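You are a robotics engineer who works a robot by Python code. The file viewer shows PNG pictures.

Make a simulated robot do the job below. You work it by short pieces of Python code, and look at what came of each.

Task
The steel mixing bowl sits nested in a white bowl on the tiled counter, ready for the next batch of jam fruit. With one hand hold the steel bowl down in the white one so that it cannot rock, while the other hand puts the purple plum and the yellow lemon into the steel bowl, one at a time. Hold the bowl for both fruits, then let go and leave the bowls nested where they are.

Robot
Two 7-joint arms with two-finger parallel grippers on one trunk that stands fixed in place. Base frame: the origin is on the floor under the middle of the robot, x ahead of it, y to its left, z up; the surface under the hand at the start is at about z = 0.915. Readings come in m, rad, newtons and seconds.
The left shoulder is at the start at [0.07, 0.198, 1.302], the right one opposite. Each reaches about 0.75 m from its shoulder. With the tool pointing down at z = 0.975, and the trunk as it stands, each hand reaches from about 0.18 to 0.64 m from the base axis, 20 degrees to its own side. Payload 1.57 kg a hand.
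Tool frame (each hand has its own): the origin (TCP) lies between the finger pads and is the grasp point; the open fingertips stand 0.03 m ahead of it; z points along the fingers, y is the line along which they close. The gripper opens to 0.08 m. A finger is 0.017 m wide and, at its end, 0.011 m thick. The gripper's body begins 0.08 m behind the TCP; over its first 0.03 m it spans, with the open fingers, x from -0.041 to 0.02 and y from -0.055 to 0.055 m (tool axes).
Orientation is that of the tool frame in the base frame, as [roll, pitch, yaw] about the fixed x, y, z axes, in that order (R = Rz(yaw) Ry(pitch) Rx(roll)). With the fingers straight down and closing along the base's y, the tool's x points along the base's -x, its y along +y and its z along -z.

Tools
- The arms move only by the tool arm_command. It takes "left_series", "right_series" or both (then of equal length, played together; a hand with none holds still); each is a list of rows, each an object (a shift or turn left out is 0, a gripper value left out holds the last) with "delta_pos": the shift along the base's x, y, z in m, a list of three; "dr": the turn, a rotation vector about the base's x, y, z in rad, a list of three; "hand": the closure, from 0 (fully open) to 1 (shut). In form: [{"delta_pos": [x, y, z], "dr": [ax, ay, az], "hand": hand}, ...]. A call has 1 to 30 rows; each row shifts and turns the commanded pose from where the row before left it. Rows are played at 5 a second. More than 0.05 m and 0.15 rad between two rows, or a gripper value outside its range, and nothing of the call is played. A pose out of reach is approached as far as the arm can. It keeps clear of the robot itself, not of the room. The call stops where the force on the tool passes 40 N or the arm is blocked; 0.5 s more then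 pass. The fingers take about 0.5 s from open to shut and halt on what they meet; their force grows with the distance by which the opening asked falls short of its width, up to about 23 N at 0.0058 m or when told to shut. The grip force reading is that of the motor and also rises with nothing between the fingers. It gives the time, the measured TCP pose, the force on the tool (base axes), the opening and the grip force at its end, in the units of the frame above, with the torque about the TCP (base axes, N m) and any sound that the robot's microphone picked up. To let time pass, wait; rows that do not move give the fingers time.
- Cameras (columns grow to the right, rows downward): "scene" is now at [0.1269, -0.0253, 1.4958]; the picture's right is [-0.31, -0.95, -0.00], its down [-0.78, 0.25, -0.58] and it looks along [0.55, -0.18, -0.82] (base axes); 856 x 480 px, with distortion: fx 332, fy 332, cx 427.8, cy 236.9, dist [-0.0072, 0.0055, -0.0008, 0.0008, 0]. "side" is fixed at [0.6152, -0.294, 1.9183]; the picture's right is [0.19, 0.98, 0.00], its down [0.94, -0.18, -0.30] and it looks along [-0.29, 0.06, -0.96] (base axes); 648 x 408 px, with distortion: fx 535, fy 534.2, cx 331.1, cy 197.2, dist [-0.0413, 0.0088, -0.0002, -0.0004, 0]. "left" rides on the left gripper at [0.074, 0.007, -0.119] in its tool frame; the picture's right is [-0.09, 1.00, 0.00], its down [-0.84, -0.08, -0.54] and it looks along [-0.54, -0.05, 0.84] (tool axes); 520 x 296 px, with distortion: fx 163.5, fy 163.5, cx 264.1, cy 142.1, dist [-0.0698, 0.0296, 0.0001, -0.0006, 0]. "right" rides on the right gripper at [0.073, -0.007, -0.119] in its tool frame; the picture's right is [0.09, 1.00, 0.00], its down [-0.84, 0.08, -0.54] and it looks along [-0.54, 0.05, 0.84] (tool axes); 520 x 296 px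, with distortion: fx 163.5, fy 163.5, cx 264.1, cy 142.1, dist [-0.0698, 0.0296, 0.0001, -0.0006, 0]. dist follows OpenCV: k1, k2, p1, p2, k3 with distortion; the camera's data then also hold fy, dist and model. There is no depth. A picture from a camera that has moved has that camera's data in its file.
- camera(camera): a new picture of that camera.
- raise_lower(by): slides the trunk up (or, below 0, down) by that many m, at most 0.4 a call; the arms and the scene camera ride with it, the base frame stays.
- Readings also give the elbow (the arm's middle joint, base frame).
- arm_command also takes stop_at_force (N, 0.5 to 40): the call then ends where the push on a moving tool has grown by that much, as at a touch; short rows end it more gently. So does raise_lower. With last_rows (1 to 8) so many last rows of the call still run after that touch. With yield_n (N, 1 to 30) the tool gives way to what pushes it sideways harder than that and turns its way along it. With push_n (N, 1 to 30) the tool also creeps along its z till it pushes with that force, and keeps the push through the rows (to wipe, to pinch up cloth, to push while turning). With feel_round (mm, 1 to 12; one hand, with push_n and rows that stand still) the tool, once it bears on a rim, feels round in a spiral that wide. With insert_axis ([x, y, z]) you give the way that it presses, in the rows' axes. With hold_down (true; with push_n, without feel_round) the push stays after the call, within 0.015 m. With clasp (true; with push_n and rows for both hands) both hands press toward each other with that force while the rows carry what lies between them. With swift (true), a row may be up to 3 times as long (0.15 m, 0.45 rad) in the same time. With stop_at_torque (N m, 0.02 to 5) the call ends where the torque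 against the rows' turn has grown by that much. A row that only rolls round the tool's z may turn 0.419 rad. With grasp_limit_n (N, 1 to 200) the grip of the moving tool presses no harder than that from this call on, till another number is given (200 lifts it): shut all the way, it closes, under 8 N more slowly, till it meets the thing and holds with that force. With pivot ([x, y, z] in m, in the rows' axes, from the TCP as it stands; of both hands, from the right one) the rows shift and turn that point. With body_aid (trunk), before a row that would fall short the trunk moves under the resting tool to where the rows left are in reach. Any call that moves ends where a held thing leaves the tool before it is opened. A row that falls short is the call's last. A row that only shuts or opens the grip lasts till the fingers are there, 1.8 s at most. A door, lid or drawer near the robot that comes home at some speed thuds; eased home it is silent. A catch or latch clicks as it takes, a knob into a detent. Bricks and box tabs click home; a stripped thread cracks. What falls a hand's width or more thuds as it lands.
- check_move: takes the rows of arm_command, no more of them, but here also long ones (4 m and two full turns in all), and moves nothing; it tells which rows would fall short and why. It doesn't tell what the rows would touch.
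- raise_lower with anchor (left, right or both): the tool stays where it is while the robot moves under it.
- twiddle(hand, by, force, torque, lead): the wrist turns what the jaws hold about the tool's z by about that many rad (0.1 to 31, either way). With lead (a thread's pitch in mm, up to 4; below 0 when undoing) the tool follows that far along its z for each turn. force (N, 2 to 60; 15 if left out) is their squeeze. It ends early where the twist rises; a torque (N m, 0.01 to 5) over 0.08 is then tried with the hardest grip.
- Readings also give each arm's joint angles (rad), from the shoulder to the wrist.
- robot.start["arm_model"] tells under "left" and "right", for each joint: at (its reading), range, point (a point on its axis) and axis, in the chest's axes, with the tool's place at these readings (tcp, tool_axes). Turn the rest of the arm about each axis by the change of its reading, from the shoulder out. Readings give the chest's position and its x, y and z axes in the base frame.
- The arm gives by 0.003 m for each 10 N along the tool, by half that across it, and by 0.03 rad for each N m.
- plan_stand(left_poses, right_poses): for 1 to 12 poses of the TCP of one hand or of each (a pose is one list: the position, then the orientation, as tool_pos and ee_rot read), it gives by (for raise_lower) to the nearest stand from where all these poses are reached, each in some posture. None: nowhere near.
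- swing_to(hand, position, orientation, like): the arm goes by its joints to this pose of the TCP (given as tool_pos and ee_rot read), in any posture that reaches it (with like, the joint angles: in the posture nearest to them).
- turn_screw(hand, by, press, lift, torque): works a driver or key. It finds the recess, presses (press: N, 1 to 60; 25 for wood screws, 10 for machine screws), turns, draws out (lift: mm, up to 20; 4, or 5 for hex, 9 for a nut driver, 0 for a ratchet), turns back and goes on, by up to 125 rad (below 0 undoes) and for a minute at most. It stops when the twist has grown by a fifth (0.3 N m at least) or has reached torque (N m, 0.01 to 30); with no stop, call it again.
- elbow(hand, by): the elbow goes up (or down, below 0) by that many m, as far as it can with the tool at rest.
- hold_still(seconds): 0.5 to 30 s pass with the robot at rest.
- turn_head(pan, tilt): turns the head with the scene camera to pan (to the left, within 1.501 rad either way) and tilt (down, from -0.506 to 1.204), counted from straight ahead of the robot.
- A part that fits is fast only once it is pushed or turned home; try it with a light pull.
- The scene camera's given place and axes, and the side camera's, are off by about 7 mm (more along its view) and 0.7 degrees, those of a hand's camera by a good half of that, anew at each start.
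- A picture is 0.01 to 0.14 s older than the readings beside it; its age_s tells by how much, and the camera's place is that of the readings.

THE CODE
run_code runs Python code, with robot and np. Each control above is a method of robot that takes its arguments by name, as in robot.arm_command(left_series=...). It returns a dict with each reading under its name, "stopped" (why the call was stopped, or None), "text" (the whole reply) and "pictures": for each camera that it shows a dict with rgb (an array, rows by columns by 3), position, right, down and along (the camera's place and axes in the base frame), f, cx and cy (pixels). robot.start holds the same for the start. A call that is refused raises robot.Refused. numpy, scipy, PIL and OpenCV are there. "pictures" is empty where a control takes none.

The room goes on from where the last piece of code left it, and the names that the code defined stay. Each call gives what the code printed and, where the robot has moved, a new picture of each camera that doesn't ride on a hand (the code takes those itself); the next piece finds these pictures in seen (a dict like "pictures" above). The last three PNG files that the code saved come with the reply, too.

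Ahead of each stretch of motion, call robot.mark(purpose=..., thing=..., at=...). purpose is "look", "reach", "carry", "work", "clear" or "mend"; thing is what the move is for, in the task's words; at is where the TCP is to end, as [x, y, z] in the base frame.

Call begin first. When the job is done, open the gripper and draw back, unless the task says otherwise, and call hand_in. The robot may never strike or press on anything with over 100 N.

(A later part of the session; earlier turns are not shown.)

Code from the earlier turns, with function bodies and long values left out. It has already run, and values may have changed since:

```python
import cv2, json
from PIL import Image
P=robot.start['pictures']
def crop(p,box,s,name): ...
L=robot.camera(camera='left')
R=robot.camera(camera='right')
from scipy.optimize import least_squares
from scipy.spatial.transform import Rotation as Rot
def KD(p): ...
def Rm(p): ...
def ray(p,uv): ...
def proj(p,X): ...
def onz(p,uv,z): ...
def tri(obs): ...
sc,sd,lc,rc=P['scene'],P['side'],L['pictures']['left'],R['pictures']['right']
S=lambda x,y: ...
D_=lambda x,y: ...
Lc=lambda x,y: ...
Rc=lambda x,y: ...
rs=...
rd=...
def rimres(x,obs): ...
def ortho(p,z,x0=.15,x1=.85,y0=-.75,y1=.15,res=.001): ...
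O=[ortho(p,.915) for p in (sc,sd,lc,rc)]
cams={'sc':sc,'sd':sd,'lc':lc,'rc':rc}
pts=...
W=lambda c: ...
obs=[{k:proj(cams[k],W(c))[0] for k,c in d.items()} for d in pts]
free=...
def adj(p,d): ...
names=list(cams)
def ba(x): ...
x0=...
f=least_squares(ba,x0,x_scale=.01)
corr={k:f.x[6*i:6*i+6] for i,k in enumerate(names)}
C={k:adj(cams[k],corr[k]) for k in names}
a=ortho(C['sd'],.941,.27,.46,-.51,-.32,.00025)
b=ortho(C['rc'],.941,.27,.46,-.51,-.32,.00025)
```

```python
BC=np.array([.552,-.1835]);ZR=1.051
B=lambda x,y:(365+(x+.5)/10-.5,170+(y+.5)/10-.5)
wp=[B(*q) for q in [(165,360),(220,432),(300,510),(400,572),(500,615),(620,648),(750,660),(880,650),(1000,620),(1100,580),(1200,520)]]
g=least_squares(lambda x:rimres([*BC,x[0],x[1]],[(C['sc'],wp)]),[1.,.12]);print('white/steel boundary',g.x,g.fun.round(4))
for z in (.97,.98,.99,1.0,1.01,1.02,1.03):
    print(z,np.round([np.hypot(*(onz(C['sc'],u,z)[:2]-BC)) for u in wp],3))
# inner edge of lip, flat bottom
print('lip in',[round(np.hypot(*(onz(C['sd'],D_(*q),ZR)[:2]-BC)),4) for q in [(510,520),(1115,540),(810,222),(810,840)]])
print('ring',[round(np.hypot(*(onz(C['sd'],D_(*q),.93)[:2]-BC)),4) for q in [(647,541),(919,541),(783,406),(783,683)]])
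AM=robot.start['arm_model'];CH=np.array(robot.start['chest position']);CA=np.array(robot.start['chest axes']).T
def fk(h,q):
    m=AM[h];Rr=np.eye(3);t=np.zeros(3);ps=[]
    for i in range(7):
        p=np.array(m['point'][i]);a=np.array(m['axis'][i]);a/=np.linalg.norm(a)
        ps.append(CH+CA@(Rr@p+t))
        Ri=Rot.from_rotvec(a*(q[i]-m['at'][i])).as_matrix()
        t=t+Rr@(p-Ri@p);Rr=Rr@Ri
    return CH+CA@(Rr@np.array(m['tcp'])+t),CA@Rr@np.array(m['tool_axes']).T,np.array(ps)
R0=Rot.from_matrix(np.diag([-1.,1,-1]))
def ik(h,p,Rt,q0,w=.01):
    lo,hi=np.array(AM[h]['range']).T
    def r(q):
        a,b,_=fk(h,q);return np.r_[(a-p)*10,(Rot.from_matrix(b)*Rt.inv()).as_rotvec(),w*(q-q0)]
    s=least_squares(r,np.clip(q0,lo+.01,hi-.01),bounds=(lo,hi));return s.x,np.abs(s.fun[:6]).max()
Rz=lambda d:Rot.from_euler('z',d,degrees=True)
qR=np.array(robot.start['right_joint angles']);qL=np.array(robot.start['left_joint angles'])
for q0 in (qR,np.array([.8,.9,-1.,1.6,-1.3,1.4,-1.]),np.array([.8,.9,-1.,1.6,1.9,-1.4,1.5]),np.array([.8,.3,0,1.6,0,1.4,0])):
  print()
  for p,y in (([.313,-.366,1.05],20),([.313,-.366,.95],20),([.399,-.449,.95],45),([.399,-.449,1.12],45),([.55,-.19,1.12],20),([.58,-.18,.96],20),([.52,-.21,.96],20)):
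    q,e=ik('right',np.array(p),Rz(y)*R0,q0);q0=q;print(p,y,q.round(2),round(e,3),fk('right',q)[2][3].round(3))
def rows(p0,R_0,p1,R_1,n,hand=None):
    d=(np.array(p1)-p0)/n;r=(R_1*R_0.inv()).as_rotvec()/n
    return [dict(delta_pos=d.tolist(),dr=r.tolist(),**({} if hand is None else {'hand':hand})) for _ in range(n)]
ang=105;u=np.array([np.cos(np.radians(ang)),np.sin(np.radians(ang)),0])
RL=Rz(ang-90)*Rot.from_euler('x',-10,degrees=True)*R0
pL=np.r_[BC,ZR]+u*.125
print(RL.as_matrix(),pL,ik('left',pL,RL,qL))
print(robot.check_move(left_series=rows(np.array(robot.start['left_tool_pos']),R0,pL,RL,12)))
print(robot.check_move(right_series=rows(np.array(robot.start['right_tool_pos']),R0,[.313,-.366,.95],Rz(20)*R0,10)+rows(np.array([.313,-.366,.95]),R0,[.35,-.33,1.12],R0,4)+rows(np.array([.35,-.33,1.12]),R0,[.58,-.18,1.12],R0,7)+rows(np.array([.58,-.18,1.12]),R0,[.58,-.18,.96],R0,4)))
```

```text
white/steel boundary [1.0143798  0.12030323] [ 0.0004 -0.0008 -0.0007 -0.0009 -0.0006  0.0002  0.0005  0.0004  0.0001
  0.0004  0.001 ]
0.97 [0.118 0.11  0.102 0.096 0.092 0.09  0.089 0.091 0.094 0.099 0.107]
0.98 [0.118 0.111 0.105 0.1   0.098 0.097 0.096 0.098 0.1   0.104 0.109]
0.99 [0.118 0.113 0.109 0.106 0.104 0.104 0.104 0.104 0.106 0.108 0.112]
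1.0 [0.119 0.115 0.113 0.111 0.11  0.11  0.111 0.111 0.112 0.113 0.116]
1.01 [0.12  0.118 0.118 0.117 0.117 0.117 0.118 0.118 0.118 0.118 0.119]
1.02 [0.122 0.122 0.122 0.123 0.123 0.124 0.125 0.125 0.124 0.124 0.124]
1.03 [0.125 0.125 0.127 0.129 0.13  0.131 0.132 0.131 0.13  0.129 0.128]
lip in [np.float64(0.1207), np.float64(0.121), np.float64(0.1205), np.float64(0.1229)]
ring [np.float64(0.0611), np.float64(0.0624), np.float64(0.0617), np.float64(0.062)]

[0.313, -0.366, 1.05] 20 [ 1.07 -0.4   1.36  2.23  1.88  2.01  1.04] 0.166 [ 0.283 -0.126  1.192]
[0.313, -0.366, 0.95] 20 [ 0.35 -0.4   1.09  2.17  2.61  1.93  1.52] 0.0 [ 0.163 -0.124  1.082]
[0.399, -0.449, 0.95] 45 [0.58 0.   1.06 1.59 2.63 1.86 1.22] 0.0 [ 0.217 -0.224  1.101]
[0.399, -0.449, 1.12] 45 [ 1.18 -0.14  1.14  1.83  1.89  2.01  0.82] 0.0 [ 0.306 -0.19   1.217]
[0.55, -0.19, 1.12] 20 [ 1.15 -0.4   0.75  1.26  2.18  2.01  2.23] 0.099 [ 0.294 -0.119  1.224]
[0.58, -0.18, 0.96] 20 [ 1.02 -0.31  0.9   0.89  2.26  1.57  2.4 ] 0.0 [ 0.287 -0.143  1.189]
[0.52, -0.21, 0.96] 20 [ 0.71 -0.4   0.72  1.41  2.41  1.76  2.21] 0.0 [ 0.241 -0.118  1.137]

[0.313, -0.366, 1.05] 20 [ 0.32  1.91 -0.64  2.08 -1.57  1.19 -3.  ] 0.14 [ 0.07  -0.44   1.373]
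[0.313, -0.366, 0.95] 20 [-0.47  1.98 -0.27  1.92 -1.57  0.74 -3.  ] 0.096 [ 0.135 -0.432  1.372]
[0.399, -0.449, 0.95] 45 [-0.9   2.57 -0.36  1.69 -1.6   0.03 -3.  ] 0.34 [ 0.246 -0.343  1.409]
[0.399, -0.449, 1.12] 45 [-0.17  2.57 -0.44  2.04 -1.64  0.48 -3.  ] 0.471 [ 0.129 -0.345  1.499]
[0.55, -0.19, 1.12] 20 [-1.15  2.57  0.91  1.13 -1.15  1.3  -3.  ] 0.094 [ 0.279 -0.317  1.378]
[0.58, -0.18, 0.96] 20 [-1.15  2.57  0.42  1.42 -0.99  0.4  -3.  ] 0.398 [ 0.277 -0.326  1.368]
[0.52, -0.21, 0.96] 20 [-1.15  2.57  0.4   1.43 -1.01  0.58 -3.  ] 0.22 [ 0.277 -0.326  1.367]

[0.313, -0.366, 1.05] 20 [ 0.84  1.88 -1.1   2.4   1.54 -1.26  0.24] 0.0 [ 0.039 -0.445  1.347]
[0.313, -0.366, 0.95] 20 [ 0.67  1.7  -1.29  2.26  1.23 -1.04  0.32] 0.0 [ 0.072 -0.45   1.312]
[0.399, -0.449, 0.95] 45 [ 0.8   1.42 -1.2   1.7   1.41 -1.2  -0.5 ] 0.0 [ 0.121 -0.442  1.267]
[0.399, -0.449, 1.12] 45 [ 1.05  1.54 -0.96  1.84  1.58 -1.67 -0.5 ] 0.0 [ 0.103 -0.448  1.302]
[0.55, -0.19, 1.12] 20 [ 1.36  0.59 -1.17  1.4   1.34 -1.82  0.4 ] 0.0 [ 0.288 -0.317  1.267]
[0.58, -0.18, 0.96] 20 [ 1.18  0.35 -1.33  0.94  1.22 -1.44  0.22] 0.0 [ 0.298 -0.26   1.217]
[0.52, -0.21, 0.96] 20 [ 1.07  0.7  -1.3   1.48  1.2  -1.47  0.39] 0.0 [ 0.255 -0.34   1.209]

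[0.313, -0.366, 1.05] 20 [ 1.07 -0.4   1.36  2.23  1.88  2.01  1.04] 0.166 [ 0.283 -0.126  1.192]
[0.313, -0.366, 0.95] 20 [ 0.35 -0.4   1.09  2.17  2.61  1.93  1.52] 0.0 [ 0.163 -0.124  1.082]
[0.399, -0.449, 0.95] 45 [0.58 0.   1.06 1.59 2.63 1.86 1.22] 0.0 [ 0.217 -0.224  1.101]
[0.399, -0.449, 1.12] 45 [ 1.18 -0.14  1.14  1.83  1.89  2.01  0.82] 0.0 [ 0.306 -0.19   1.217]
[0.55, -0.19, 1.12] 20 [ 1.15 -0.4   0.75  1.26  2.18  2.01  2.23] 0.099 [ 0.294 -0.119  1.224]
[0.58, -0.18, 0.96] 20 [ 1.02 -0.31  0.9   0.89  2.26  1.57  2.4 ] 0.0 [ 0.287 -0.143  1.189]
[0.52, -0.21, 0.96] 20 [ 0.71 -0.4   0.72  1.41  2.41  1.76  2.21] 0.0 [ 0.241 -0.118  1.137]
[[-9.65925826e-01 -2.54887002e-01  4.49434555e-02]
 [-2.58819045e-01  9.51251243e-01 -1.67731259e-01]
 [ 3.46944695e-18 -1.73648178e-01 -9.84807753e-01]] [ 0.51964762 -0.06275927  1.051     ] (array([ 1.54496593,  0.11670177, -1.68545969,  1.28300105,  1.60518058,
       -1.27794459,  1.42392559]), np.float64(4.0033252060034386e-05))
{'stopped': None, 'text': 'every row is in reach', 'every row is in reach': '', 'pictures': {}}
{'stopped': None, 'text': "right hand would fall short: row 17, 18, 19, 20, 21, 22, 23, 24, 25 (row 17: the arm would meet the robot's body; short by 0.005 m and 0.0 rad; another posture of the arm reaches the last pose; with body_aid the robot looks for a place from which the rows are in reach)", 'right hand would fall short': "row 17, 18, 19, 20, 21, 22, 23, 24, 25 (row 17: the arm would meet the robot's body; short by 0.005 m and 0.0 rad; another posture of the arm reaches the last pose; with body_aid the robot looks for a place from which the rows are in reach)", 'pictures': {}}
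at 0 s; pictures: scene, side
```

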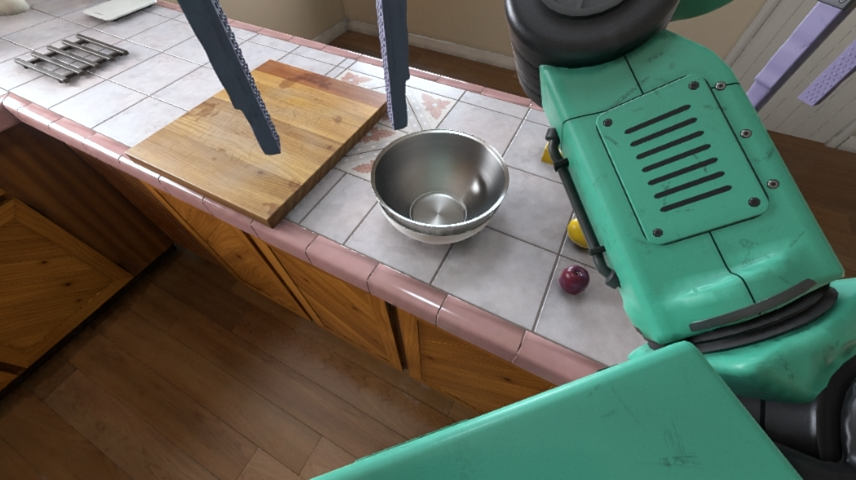

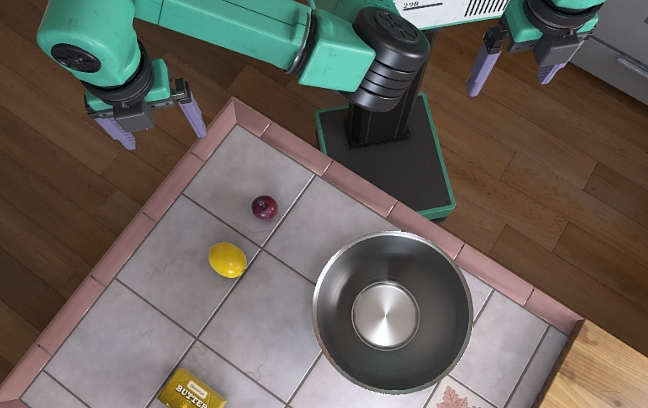

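```python
PL=np.array([.3135,-.366,.942]);LE=np.array([.399,-.4487,.943])
p0=np.array(robot.start['right_tool_pos'])
for zt in (1.04,1.08):
 for yaw in (20,45):
  for q2 in (.5,.8,1.1,1.4,1.7):
    pt=np.r_[PL[:2],zt];Rt=Rz(yaw)*R0
    lo,hi=np.array(AM['right']['range']).T
    def r(q):
        a,b,_=fk('right',q);return np.r_[(a-pt)*10,(Rot.from_matrix(b)*Rt.inv()).as_rotvec(),.1*(q[1]-q2)]
    s=least_squares(r,[.7,q2,-.8,2.3,1.8,-1.5,.2],bounds=(lo,hi));q=s.x
    tr=np.array([fk('right',qR+(q-qR)*t)[0] for t in np.linspace(0,1,21)])
    d=(pt-p0)/np.linalg.norm(pt-p0);dev=np.linalg.norm(np.cross(tr-p0,d),axis=1)
    print(zt,yaw,q.round(2),np.abs(s.fun[:6]).max().round(3),'elbow',fk('right',q)[2][3].round(2),'dev',dev.max().round(3),tr[dev.argmax()].round(2),'minz',tr[:,2].min().round(3))
```

```text
1.04 20 [ 1.36  1.81 -1.6   2.39  1.44 -1.39  0.23] 0.011 elbow [ 0.04 -0.45  1.31] dev 0.454 [ 0.38 -0.09  1.66] minz 1.04
1.04 20 [-0.35  0.83  0.4   2.37  1.02 -2.01  0.04] 0.0 elbow [ 0.04 -0.39  1.14] dev 0.223 [ 0.51 -0.39  1.36] minz 1.04
1.04 20 [ 1.36  1.82 -1.6   2.39  1.44 -1.38  0.23] 0.006 elbow [ 0.04 -0.45  1.31] dev 0.453 [ 0.38 -0.09  1.66] minz 1.04
1.04 20 [ 1.36  1.82 -1.6   2.39  1.44 -1.38  0.23] 0.004 elbow [ 0.03 -0.45  1.31] dev 0.453 [ 0.38 -0.09  1.66] minz 1.04
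1.04 20 [ 1.36  1.83 -1.6   2.39  1.43 -1.37  0.23] 0.001 elbow [ 0.03 -0.45  1.31] dev 0.453 [ 0.38 -0.09  1.66] minz 1.04
1.04 45 [ 1.36  1.81 -1.6   2.39  1.44 -1.39 -0.2 ] 0.011 elbow [ 0.04 -0.45  1.31] dev 0.454 [ 0.38 -0.09  1.66] minz 1.04
1.04 45 [ 1.36  1.82 -1.6   2.39  1.44 -1.38 -0.2 ] 0.009 elbow [ 0.04 -0.45  1.31] dev 0.453 [ 0.38 -0.09  1.66] minz 1.04
1.04 45 [ 1.36  1.82 -1.6   2.39  1.44 -1.38 -0.2 ] 0.006 elbow [ 0.04 -0.45  1.31] dev 0.453 [ 0.38 -0.09  1.66] minz 1.04
1.04 45 [ 1.36  1.82 -1.6   2.39  1.44 -1.38 -0.2 ] 0.004 elbow [ 0.03 -0.45  1.31] dev 0.453 [ 0.38 -0.09  1.66] minz 1.04
1.04 45 [ 1.36  1.83 -1.6   2.39  1.43 -1.37 -0.2 ] 0.001 elbow [ 0.03 -0.45  1.31] dev 0.453 [ 0.38 -0.09  1.66] minz 1.04
1.08 20 [ 1.52  1.84 -1.58  2.41  1.54 -1.53  0.22] 0.012 elbow [ 0.03 -0.45  1.3 ] dev 0.474 [ 0.26 -0.1   1.74] minz 1.08
1.08 20 [-0.4   0.98  0.55  2.41  1.24 -2.01  0.14] 0.002 elbow [ 0.04 -0.41  1.18] dev 0.224 [ 0.12 -0.63  1.38] minz 1.08
1.08 20 [ 1.52  1.84 -1.58  2.41  1.54 -1.53  0.22] 0.007 elbow [ 0.03 -0.45  1.3 ] dev 0.474 [ 0.26 -0.1   1.74] minz 1.08
1.08 20 [ 1.52  1.84 -1.58  2.41  1.54 -1.53  0.22] 0.004 elbow [ 0.03 -0.45  1.3 ] dev 0.474 [ 0.26 -0.1   1.74] minz 1.08
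1.08 20 [ 1.52  1.85 -1.58  2.41  1.54 -1.52  0.22] 0.001 elbow [ 0.03 -0.45  1.3 ] dev 0.474 [ 0.26 -0.1   1.74] minz 1.08
1.08 45 [ 1.52  1.84 -1.58  2.41  1.54 -1.53 -0.21] 0.012 elbow [ 0.03 -0.45  1.3 ] dev 0.474 [ 0.26 -0.1   1.74] minz 1.08
1.08 45 [ 1.52  1.84 -1.58  2.41  1.54 -1.53 -0.22] 0.009 elbow [ 0.03 -0.45  1.3 ] dev 0.474 [ 0.26 -0.1   1.74] minz 1.08
1.08 45 [ 1.52  1.84 -1.58  2.41  1.54 -1.53 -0.22] 0.007 elbow [ 0.03 -0.45  1.3 ] dev 0.474 [ 0.26 -0.1   1.74] minz 1.08
1.08 45 [ 1.52  1.84 -1.58  2.41  1.54 -1.53 -0.22] 0.004 elbow [ 0.03 -0.45  1.3 ] dev 0.474 [ 0.26 -0.1   1.74] minz 1.08
1.08 45 [ 1.52  1.85 -1.58  2.41  1.54 -1.52 -0.22] 0.001 elbow [ 0.03 -0.45  1.3 ] dev 0.474 [ 0.26 -0.1   1.74] minz 1.08
at 0 s; pictures: none, as the robot has not moved
```

```python
def ik3(h,pt,Rt,q3,q0):
    lo,hi=np.array(AM[h]['range']).T
    def r(q):
        a,b,_=fk(h,q);return np.r_[(a-pt)*10,(Rot.from_matrix(b)*Rt.inv()).as_rotvec(),.1*(q[2]-q3)]
    s=least_squares(r,q0,bounds=(lo,hi));return s.x,np.abs(s.fun[:6]).max()
for zt in (1.02,1.06):
  for q3 in (.4,.2,0,-.2,-.4,-.6,-.8,-1.):
    pt=np.r_[PL[:2],zt];q,e=ik3('right',pt,Rz(25)*R0,q3,[.2,1.4,q3,2.3,1.5,-1.5,.2])
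    tr=np.array([fk('right',qR+(q-qR)*t)[0] for t in np.linspace(0,1,21)])
    d=(pt-p0)/np.linalg.norm(pt-p0);dev=np.linalg.norm(np.cross(tr-p0,d),axis=1)
    print(zt,q.round(2),e.round(3),'elbow',fk('right',q)[2][3].round(2),'dev',dev.max().round(3),tr[dev.argmax()].round(2),'z',tr[:,2].min().round(3),tr[:,2].max().round(3),'len',np.linalg.norm(np.diff(tr,axis=0),axis=1).sum().round(2))
# staying in the present posture with a leaning tool
def chain(p,Rr,wps):
    out=[]
    for (p1,R1,n) in wps:
        out+=rows(np.array(p),Rr,p1,R1,n);p,Rr=p1,R1
    return out
for lean in (5,10,15,20,25):
  for az in (0,-30,30):
    ax=np.array([np.sin(np.radians(az)),-np.cos(np.radians(az)),0])
    Rb=Rot.from_rotvec(ax*np.radians(lean))*Rz(25)*R0
    print(lean,az,Rb.as_matrix()[:,2].round(2),robot.check_move(right_series=chain(p0,R0,[([.313,-.366,.95],Rz(25)*R0,9),([.39,-.32,1.1],Rb,5),([.55,-.19,1.1],Rb,5),([.58,-.18,.96],Rb,4)]))['text'][:170])
```

```text
1.02 [-0.47  0.91  0.4   2.35  1.03 -1.86 -0.02] 0.0 elbow [ 0.03 -0.4   1.16] dev 0.224 [ 0.51 -0.39  1.35] z 1.02 1.584 len 1.38
1.02 [-0.36  2.57 -0.37  2.35  2.11 -0.42 -0.03] 0.006 elbow [ 0.16 -0.34  1.49] dev 0.344 [ 0.53 -0.22  1.42] z 1.02 1.728 len 1.88
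1.02 [-0.36  2.57 -0.37  2.35  2.1  -0.42 -0.02] 0.004 elbow [ 0.16 -0.34  1.49] dev 0.345 [ 0.53 -0.22  1.42] z 1.02 1.728 len 1.88
1.02 [-0.35  2.57 -0.37  2.35  2.1  -0.42 -0.02] 0.002 elbow [ 0.16 -0.34  1.49] dev 0.345 [ 0.53 -0.22  1.42] z 1.02 1.728 len 1.88
1.02 [-0.29  2.47 -0.4   2.36  1.95 -0.49  0.07] 0.0 elbow [ 0.15 -0.36  1.48] dev 0.345 [ 0.52 -0.21  1.43] z 1.02 1.726 len 1.87
1.02 [ 0.1   2.05 -0.6   2.38  1.6  -0.9   0.19] 0.0 elbow [ 0.08 -0.43  1.41] dev 0.352 [ 0.52 -0.2   1.44] z 1.02 1.731 len 1.84
1.02 [ 0.36  1.92 -0.8   2.38  1.51 -1.05  0.19] 0.0 elbow [ 0.06 -0.44  1.37] dev 0.371 [ 0.48 -0.19  1.55] z 1.02 1.745 len 1.86
1.02 [ 0.6   1.86 -1.    2.38  1.47 -1.14  0.18] 0.0 elbow [ 0.05 -0.45  1.35] dev 0.391 [ 0.47 -0.16  1.55] z 1.02 1.757 len 1.9
1.06 [-0.17  2.57 -0.38  2.37  2.22 -0.59 -0.12] 0.007 elbow [ 0.13 -0.34  1.5 ] dev 0.349 [ 0.48 -0.22  1.56] z 1.06 1.743 len 1.87
1.06 [-0.17  2.57 -0.38  2.37  2.21 -0.58 -0.12] 0.005 elbow [ 0.13 -0.34  1.5 ] dev 0.349 [ 0.47 -0.22  1.56] z 1.06 1.743 len 1.87
1.06 [-0.16  2.57 -0.38  2.37  2.21 -0.58 -0.12] 0.003 elbow [ 0.13 -0.34  1.5 ] dev 0.349 [ 0.47 -0.22  1.56] z 1.06 1.743 len 1.87
1.06 [-0.16  2.57 -0.38  2.37  2.21 -0.58 -0.12] 0.002 elbow [ 0.13 -0.34  1.5 ] dev 0.349 [ 0.47 -0.22  1.56] z 1.06 1.743 len 1.87
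1.06 [-0.12  2.5  -0.4   2.38  2.12 -0.63 -0.06] 0.0 elbow [ 0.12 -0.36  1.49] dev 0.35 [ 0.47 -0.22  1.56] z 1.06 1.741 len 1.87
1.06 [ 0.26  2.11 -0.6   2.41  1.74 -1.01  0.12] 0.0 elbow [ 0.06 -0.42  1.42] dev 0.361 [ 0.45 -0.2   1.57] z 1.06 1.745 len 1.84
1.06 [ 0.53  1.97 -0.8   2.41  1.64 -1.17  0.14] 0.0 elbow [ 0.05 -0.44  1.38] dev 0.379 [ 0.45 -0.18  1.57] z 1.06 1.757 len 1.86
1.06 [ 0.77  1.9  -1.    2.41  1.58 -1.26  0.14] 0.0 elbow [ 0.04 -0.44  1.36] dev 0.398 [ 0.45 -0.15  1.58] z 1.06 1.768 len 1.89
5 0 [ 0.09 -0.   -1.  ] right hand would fall short: row 16, 17, 18, 19, 20, 21, 22, 23 (row 16: the arm would meet the robot's body; short by 0.023 m and 0.0 rad; another posture of the arm rea
5 -30 [ 0.08 -0.04 -1.  ] right hand would fall short: row 16, 17, 18, 19, 20, 21, 22, 23 (row 16: the arm would meet the robot's body; short by 0.039 m and 0.0 rad; another posture of the arm rea
5 30 [ 0.08  0.04 -1.  ] right hand would fall short: row 16, 17, 18, 19, 22, 23 (row 16: the arm would meet the robot's body; short by 0.008 m and 0.0 rad; another posture of the arm reaches the
10 0 [ 0.17  0.   -0.98] right hand would fall short: row 16, 17, 18, 19, 20, 21, 22, 23 (row 16: the arm would meet the robot's body; short by 0.04 m and 0.0 rad; another posture of the arm reac
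10 -30 [ 0.15 -0.09 -0.98] right hand would fall short: row 15, 16, 17, 18, 19, 20, 21, 22, 23 (row 15: the arm would meet the robot's body; short by 0.026 m and 0.0 rad; another posture of the arm
10 30 [ 0.15  0.09 -0.98] right hand would fall short: row 16, 17, 18, 19, 20, 21, 22, 23 (row 16: the arm would meet the robot's body; short by 0.005 m and 0.0 rad; another posture of the arm rea
15 0 [ 0.26  0.   -0.97] right hand would fall short: row 15, 16, 17, 18, 19, 20, 21, 22, 23 (row 15: the arm would meet the robot's body; short by 0.02 m and 0.0 rad; another posture of the arm 
15 -30 [ 0.22 -0.13 -0.97] right hand would fall short: row 13, 14, 15, 16, 17, 18, 19, 20, 21, 22, 23 (row 13: the arm would meet the robot's body; short by 0.022 m and 0.035 rad; another posture 
15 30 [ 0.22  0.13 -0.97] right hand would fall short: row 16, 17, 18, 19, 20, 21, 22, 23 (row 16: the arm would meet the robot's body; short by 0.008 m and 0.0 rad; another posture of the arm rea
20 0 [ 0.34  0.   -0.94] right hand would fall short: row 15, 16, 17, 18, 19, 20, 21, 22, 23 (row 15: the arm would meet the robot's body; short by 0.038 m and 0.0 rad; another posture of the arm
20 -30 [ 0.3  -0.17 -0.94] right hand would fall short: row 12, 13, 14, 15, 16, 17, 18, 19, 20, 21, 22, 23 (row 12: the arm would meet the robot's body; short by 0.016 m and 0.035 rad; another post
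20 30 [ 0.3   0.17 -0.94] right hand would fall short: row 16, 17, 18, 19, 20, 21, 22, 23 (row 16: the arm would meet the robot's body; short by 0.01 m and 0.0 rad; another posture of the arm reac
25 0 [ 0.42  0.   -0.91] right hand would fall short: row 13, 14, 15, 16, 17, 18, 19, 20, 21, 22, 23 (row 13: joint 3, 4 at its end (1 is at the shoulder); short by 0.012 m and 0.035 rad; another
25 -30 [ 0.37 -0.21 -0.91] right hand would fall short: row 12, 13, 14, 15, 16, 17, 18, 19, 20, 21, 22, 23 (row 12: the arm would meet the robot's body; short by 0.031 m and 0.07 rad; another postu
25 30 [ 0.37  0.21 -0.91] right hand would fall short: row 16, 17, 18, 19, 20, 21, 22, 23 (row 16: the arm would meet the robot's body; short by 0.01 m and 0.0 rad; another posture of the arm reac
at 0 s; pictures: scene, side
```

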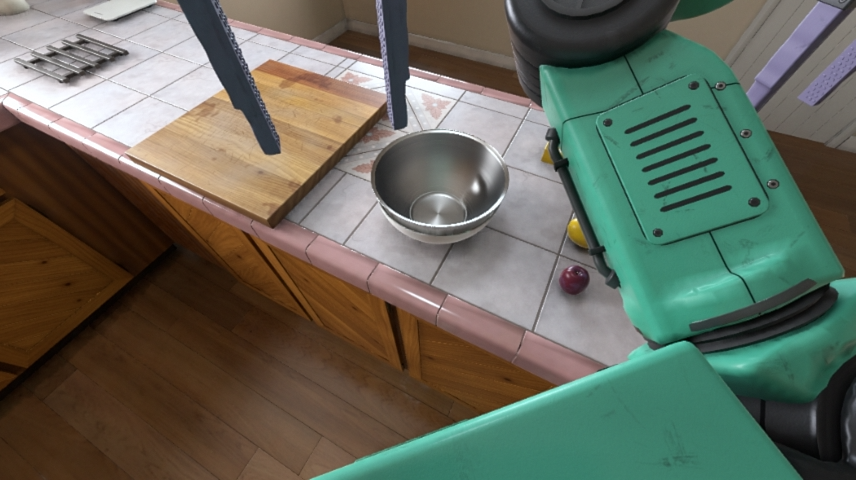

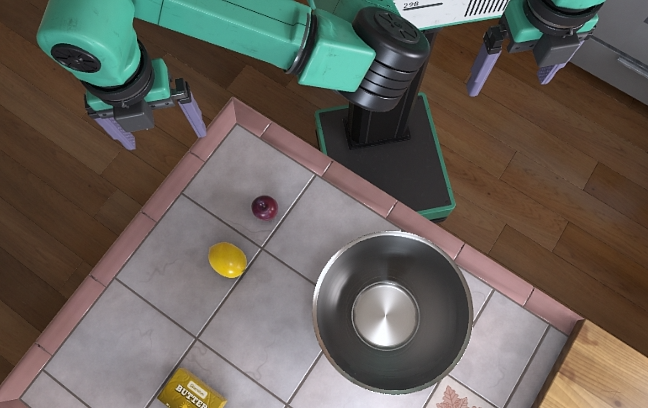

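```python
pL0=np.array(robot.start['left_tool_pos'])
Z=lambda n:[dict(delta_pos=[0,0,0],dr=[0,0,0]) for _ in range(n)]
def lean(l,az,yaw):
    ax=np.array([np.sin(np.radians(az)),-np.cos(np.radians(az)),0])
    return Rot.from_rotvec(ax*np.radians(l))*Rz(yaw)*R0
for l,az in ((0,0),(10,30),(10,60),(10,90),(15,30),(15,60),(15,90),(20,45),(20,60),(20,90),(25,60)):
    Rb=lean(l,az,25);Rc_=lean(l,az,45)
    rr=chain(p0,R0,[([.313,-.366,.95],Rz(25)*R0,3),([.39,-.32,1.095],Rb,3),([.55,-.2,1.095],Rb,3),([.58,-.18,.96],Rb,2),([.53,-.22,1.095],Rb,2),([.42,-.40,1.095],Rc_,2),([.399,-.449,.95],Rz(45)*R0,2),([.43,-.39,1.095],Rc_,2),([.51,-.23,1.095],Rc_,2),([.53,-.2,.96],Rc_,2)])
    ll=rows(pL0,R0,pL,RL,3)+Z(len(rr)-3)
    print(l,az,robot.check_move(right_series=rr,left_series=ll)['text'][:260])
```

```text
0 0 right hand would fall short: row 8, 9, 10, 11, 12, 13, 21, 22, 23 (row 8: the arm would meet the robot's body; short by 0.03 m and 0.0 rad; another posture of the arm reaches the last pose; with body_aid the robot looks for a place from which the rows are in r
10 30 right hand would fall short: row 8, 9, 10, 11, 12, 13, 14, 21, 22, 23 (row 8: the arm would meet the robot's body; short by 0.052 m and 0.0 rad; another posture of the arm reaches the last pose; with body_aid the robot looks for a place from which the rows are
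10 60 every row is in reach
10 90 every row is in reach
15 30 right hand would fall short: row 8, 9, 10, 11, 12, 13, 14, 21, 22, 23 (row 8: the arm would meet the robot's body; short by 0.057 m and 0.0 rad; another posture of the arm reaches the last pose; with body_aid the robot looks for a place from which the rows are
15 60 every row is in reach
15 90 every row is in reach
20 45 right hand would fall short: row 9, 10, 11, 12, 13, 21, 22, 23 (row 9: the arm would meet the robot's body; short by 0.065 m and 0.0 rad; another posture of the arm reaches the last pose; with body_aid the robot looks for a place from which the rows are in rea
20 60 every row is in reach
20 90 every row is in reach
25 60 every row is in reach
at 0 s; pictures: scene, side
```

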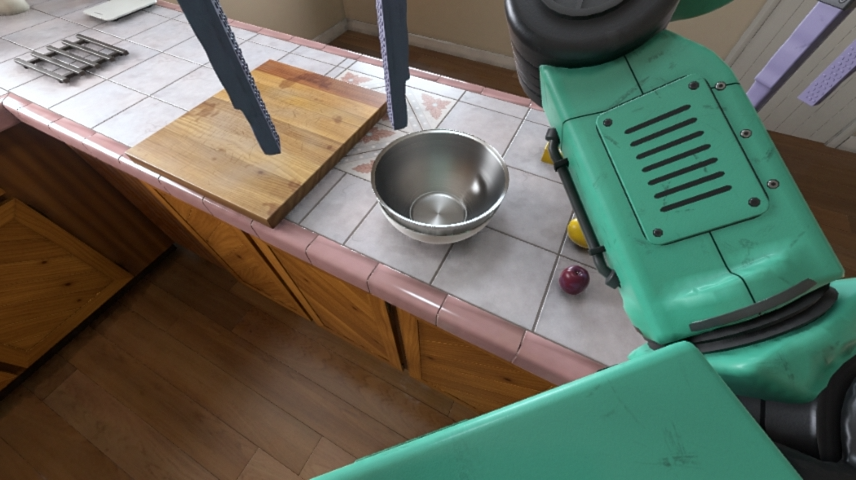

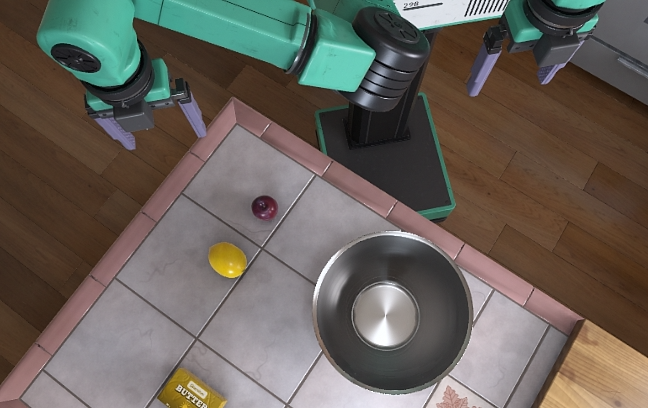

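```python
from scipy.spatial.transform import Slerp
from scipy.special import comb
last=robot.start
def pose(h): return np.array(last[h+'_tool_pos']),Rot.from_euler('xyz',last[h+'_ee_rot'])
def curve(ctrl,Ra,Rb,step=.04,h0=None,h1=None,rs=(0,1),full=False):
    ctrl=np.array(ctrl,float);k=len(ctrl)-1;t=np.linspace(0,1,400)
    X=sum(comb(k,i)*((1-t)**(k-i)*t**i)[:,None]*ctrl[i] for i in range(k+1))
    s=np.r_[0,np.cumsum(np.linalg.norm(np.diff(X,axis=0),axis=1))];Ltot=s[-1]
    a=(Rb*Ra.inv()).magnitude()/(rs[1]-rs[0])
    n=int(np.ceil(max(Ltot/step,a/.13)))+2
    w=np.minimum(1,np.minimum(np.arange(1,n+1),np.arange(n,0,-1))/3.);f=np.r_[0,np.cumsum(w)]/w.sum()
    Pn=np.stack([np.interp(f*Ltot,s,X[:,i]) for i in range(3)],1)
    Rn=Slerp([0,1],Rot.concatenate([Ra,Rb]))(np.clip((f-rs[0])/(rs[1]-rs[0]),0,1))
    out=[]
    for i in range(n):
        r=dict(delta_pos=(Pn[i+1]-Pn[i]).tolist(),dr=(Rn[i+1]*Rn[i].inv()).as_rotvec().tolist())
        if h1 is not None: r['hand']=float(h0+(h1-h0)*min(1,(i+1)/max(1,n*.6)))
        out.append(r)
    return (out,Pn,Rn) if full else out
def go(**k):
    global last
    last=robot.arm_command(**k);print(last['text']);return last
def hc(h,name='a.png',s=3,pts=None):
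    p=robot.camera(camera=h)['pictures'][h]
    im=cv2.resize(p['rgb'],None,fx=s,fy=s,interpolation=cv2.INTER_CUBIC)
    if pts is not None:
        for q in proj(p,np.array(pts)):
            if np.all(np.abs(q)<2000): cv2.circle(im,(int((q[0]+.5)*s),int((q[1]+.5)*s)),2,(255,0,0),-1)
    Image.fromarray(im).save(name);return p
ring=lambda r,z,n=72:[[BC[0]+r*np.cos(a),BC[1]+r*np.sin(a),z] for a in np.linspace(0,2*np.pi,n,endpoint=False)]
ang=103;u=np.array([np.cos(np.radians(ang)),np.sin(np.radians(ang)),0])
RL=Rz(ang-90)*Rot.from_euler('x',-7,degrees=True)*R0;zL=RL.as_matrix()[:,2]
pL=np.r_[BC,ZR]+u*.1245-zL*.005
pre=pL-zL*.06
p,Rr=pose('left')
ll=curve([p,pre+[-.04,0,.12],pre],Rr,RL,h0=0,h1=.55)
print(pL,pre,len(ll),robot.check_move(left_series=ll)['text'])
robot.mark(purpose='reach',thing='steel bowl',at=pL.tolist())
go(left_series=ll)
l1=hc('left',pts=ring(.1293,ZR))
```

```text
[ 0.52385652 -0.0615972   1.05596273] [ 0.52221164 -0.05447245  1.1155155 ] 10 every row is in reach
time_s: 2.5
left_tool_pos: [0.5213, -0.0538, 1.1132]
left_ee_rot: [-3.023, -0.001, -2.914]
left_force: [0.1, -0.2, -0.7]
left_wrist_torque: [-0.01, -0.04, 0.02]
left_finger_gap: 0.036
left_grasp_force: 0.1
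left_joint angles: [1.731, 0.105, -1.702, 1.272, 1.778, -1.393, 1.374]
left_elbow: [0.318, 0.1971, 1.3372]
right_tool_pos: [0.2998, -0.4523, 1.3143]
right_ee_rot: [-3.14, -0.001, -3.14]
right_force: [-0.1, -0.5, -0.7]
right_wrist_torque: [0.0, -0.03, -0.02]
right_finger_gap: 0.0802
right_grasp_force: 0.1
right_joint angles: [1.911, -0.159, 1.049, 1.857, 1.044, 1.983, 1.237]
right_elbow: [0.3042, -0.184, 1.3974]
left joints allow a turn about the tool's z of: [4.363, -1.92]
trunk travel left (down, up): [-0.876, 0.064]
chest position: [0.0034, -0.001, 1.3014]
chest axes: [[1.0, 0.0, -0.003], [0.0, 1.0, 0.0011], [0.003, -0.0011, 1.0]]
head pan, tilt: [-0.314, 0.953]
at 2 s; pictures: scene, side, a.png
```

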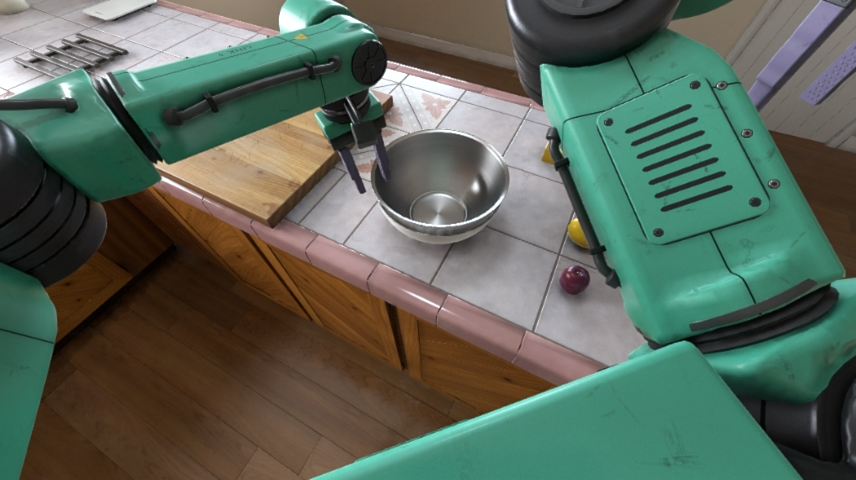

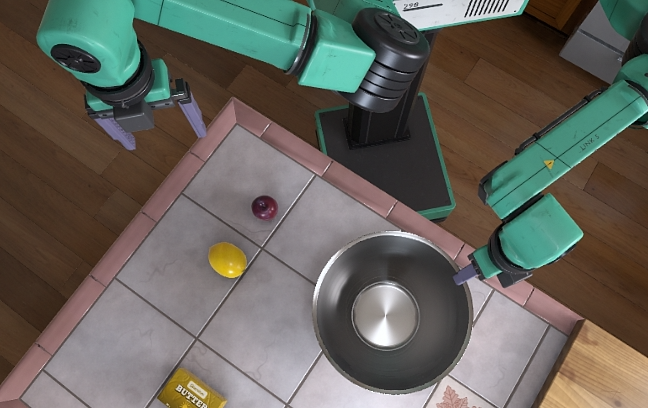

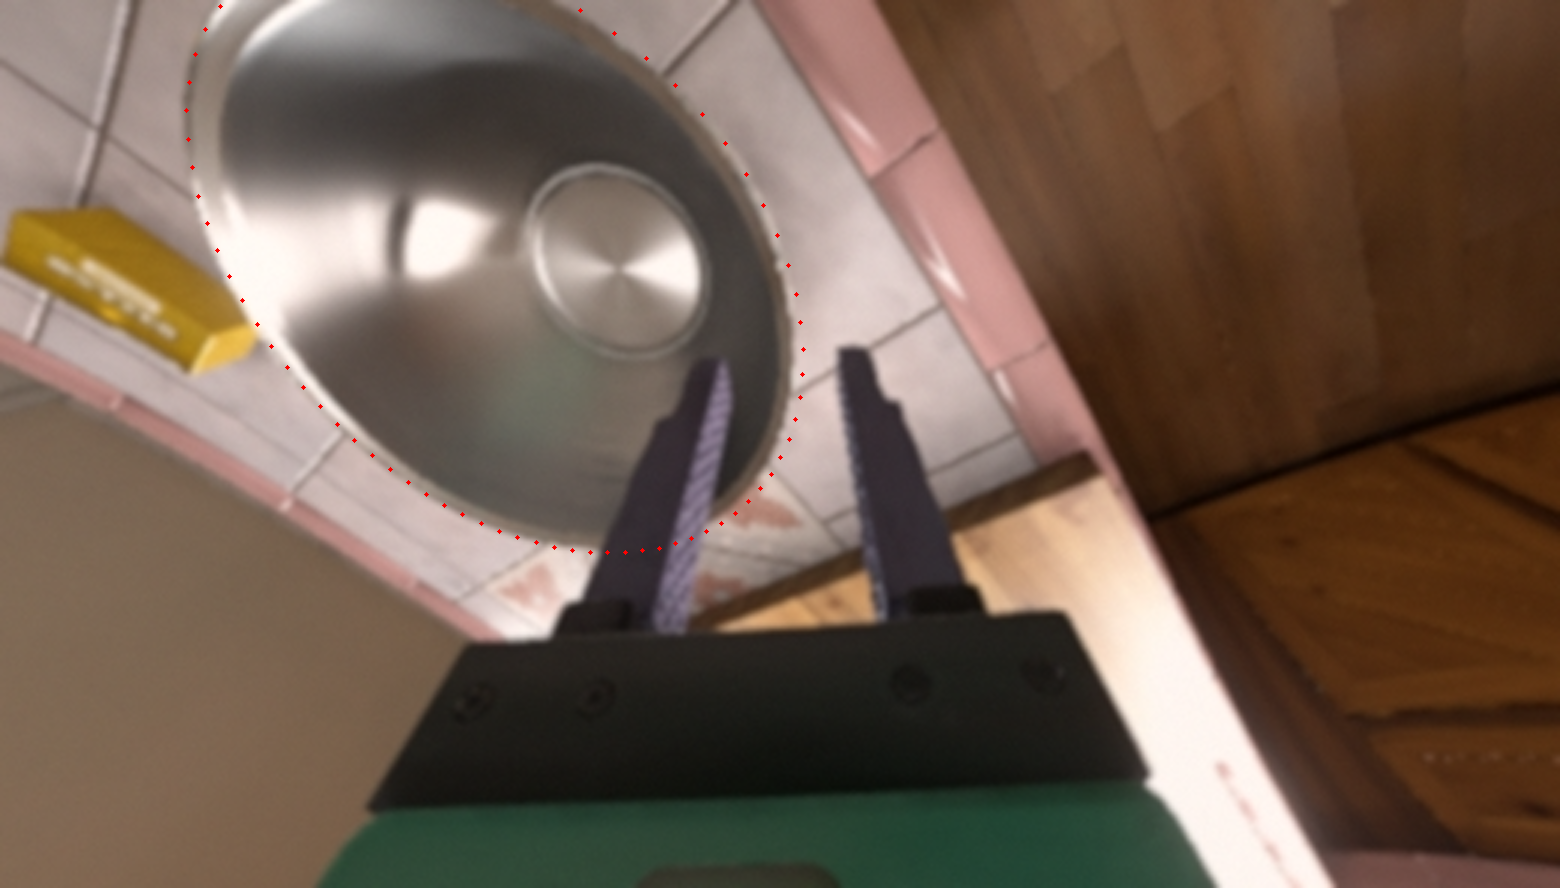

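```python
p,Rr=pose('left');g=last['left_finger_gap']/2
T=lambda v:p+Rr.apply(v)
tips=[T([x,s*g,z]) for s in(-1,1) for x in (.0085,-.0085) for z in (.03,0,-.03,-.06)]
print(((proj(l1,np.array(tips))+.5)*3).round(0))
def over(pic,pts,box,s,name):
    im=cv2.resize(pic['rgb'][box[1]:box[3],box[0]:box[2]],None,fx=s,fy=s,interpolation=cv2.INTER_CUBIC)
    for q in proj(pic,np.array(pts)):
        if np.all(np.abs(q)<2000): cv2.circle(im,(int((q[0]-box[0]+.5)*s),int((q[1]-box[1]+.5)*s)),2,(255,0,0),-1)
    Image.fromarray(im).save(name)
over(l1,tips+ring(.1293,ZR)+ring(.121,ZR),(190,80,340,220),8,'a.png')
t2=[T([x,s*(g+w),.03]) for s in(-1,1) for x in (.0085,-.0085) for w in (0,.011)]
over(adj(seen['side'],corr['sd']),t2+ring(.1293,ZR),(430,240,510,320),12,'b.png')
over(adj(seen['scene'],corr['sc']),t2+ring(.1293,ZR),(330,135,410,215),12,'c.png')
```

```text
[[737. 350.]
 [726. 394.]
 [711. 457.]
 [687. 557.]
 [744. 395.]
 [736. 444.]
 [724. 512.]
 [706. 616.]
 [845. 341.]
 [855. 383.]
 [869. 445.]
 [891. 544.]
 [847. 386.]
 [857. 434.]
 [870. 502.]
 [889. 605.]]
at 2 s; pictures: a.png, b.png, c.png
```

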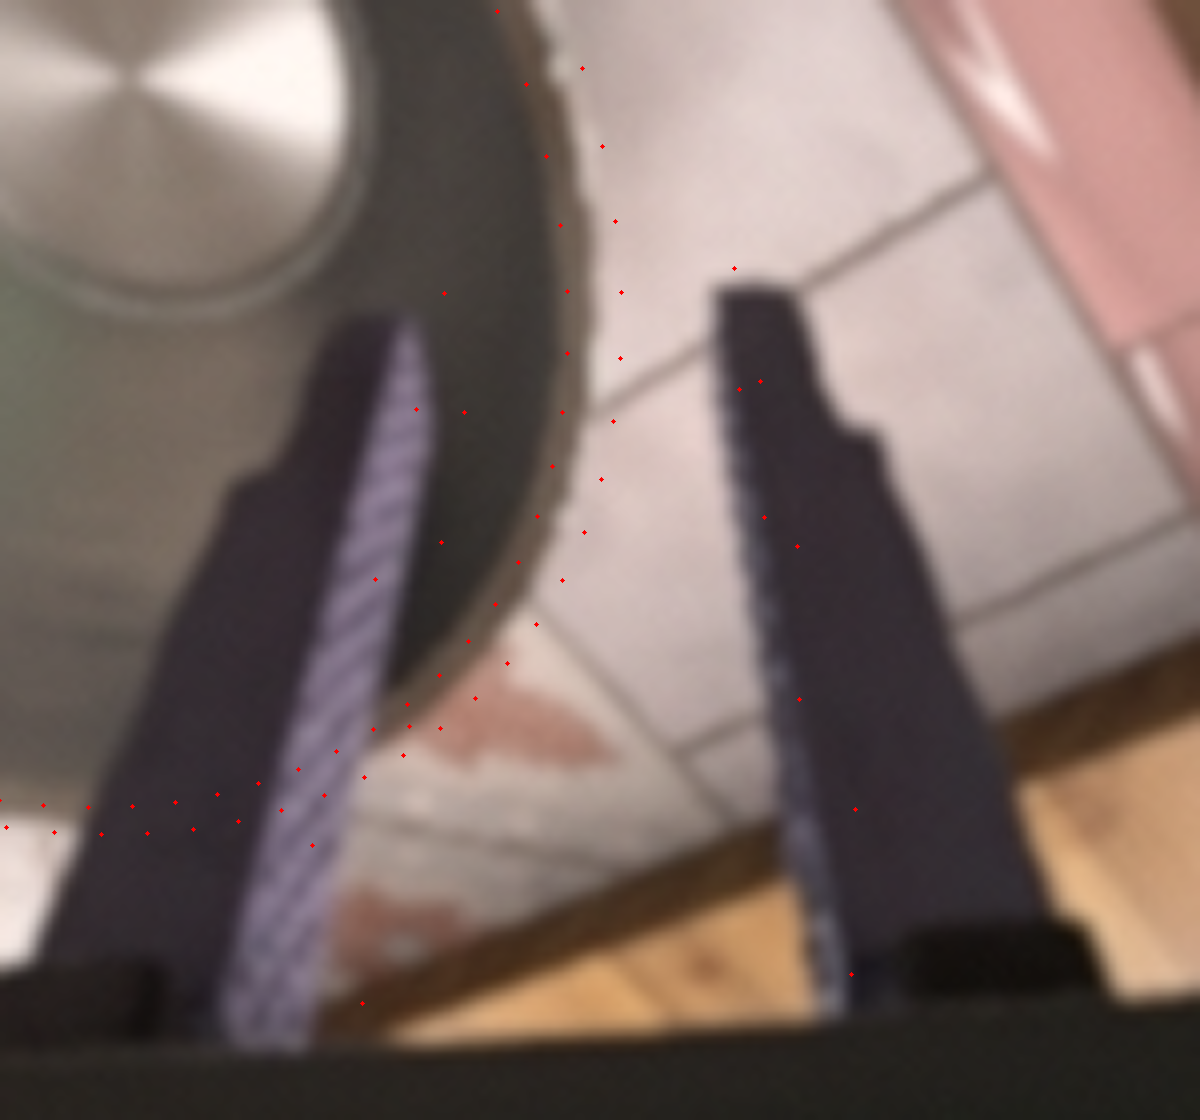

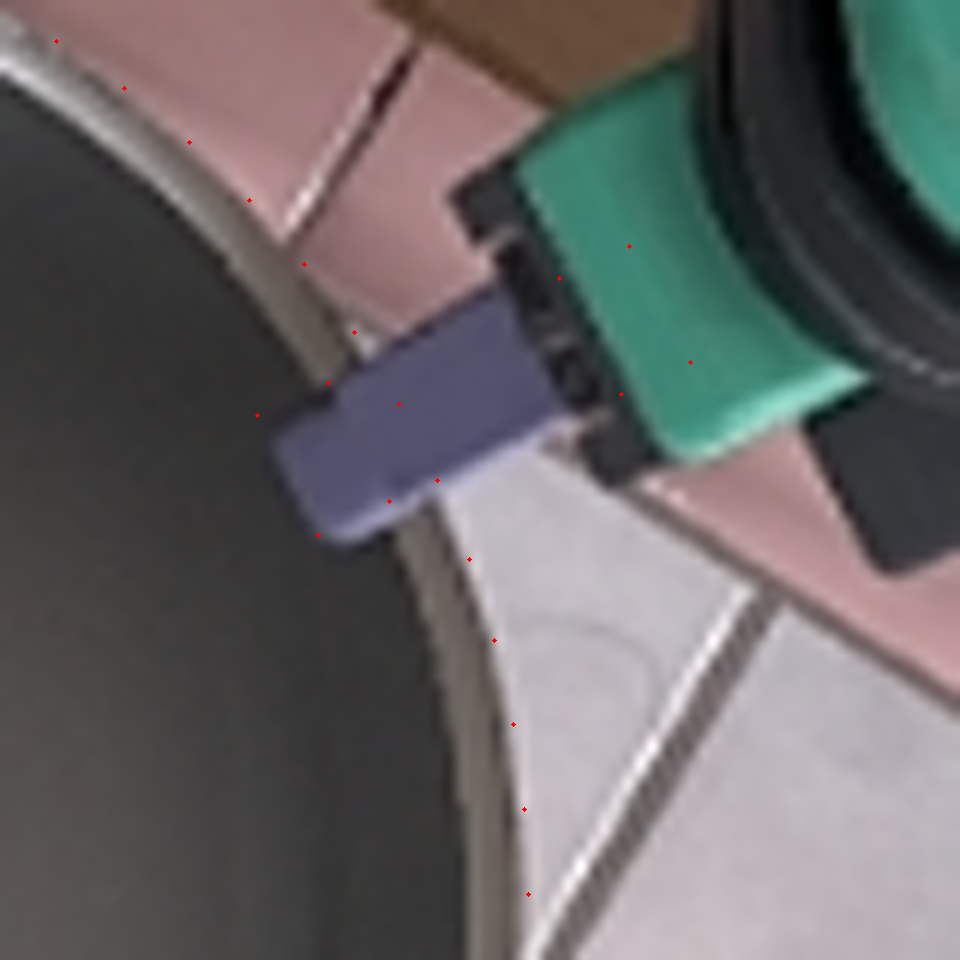

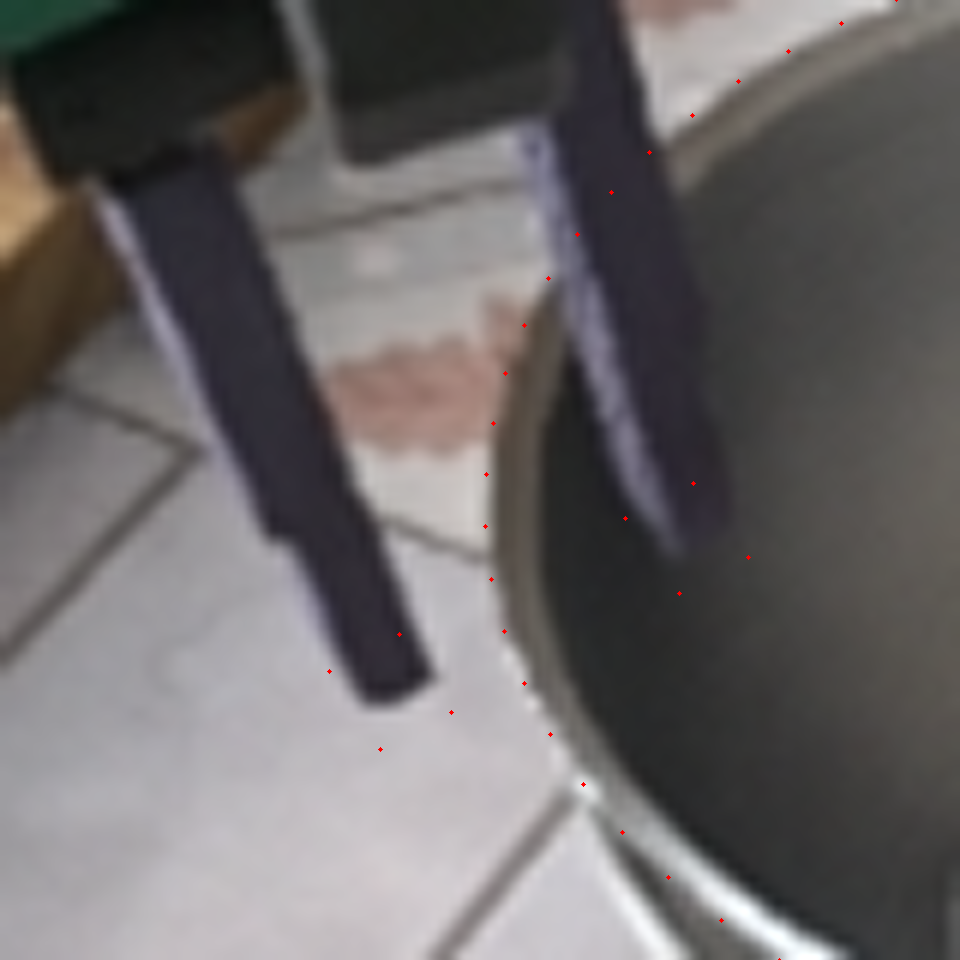

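```python
side0=seen['side'];scene0=seen['scene']
pL=np.r_[BC,1.049]+u*.1248-zL*.005
p,Rr=pose('left')
go(left_series=curve([p,pL],Rr,RL,step=.018,h0=.55,h1=.68))
l2=hc('left',pts=ring(.1293,ZR))
crop(l2,(190,80,340,220),8,'b.png')
```

```text
time_s: 4.9
left_tool_pos: [0.5224, -0.062, 1.0558]
left_ee_rot: [-3.017, 0.0, -2.916]
left_force: [0.0, -0.4, -0.7]
left_wrist_torque: [-0.02, 0.05, 0.02]
left_finger_gap: 0.0271
left_grasp_force: 0.0
left_joint angles: [1.614, 0.07, -1.749, 1.234, 1.693, -1.293, 1.374]
left_elbow: [0.3239, 0.1901, 1.3101]
right_tool_pos: [0.2998, -0.4524, 1.3142]
right_ee_rot: [3.142, -0.001, -3.14]
right_force: [-0.4, 0.4, 0.4]
right_wrist_torque: [0.01, 0.01, -0.02]
right_finger_gap: 0.0802
right_grasp_force: 0.0
right_joint angles: [1.911, -0.159, 1.049, 1.857, 1.044, 1.983, 1.237]
right_elbow: [0.3042, -0.184, 1.3974]
left joints allow a turn about the tool's z of: [4.363, -1.571]
trunk travel left (down, up): [-0.876, 0.064]
chest position: [0.0033, -0.0012, 1.3013]
chest axes: [[1.0, 0.0, -0.0029], [0.0, 1.0, 0.0012], [0.0029, -0.0012, 1.0]]
head pan, tilt: [-0.314, 0.953]
at 5 s; pictures: scene, side, a.png, b.png
```

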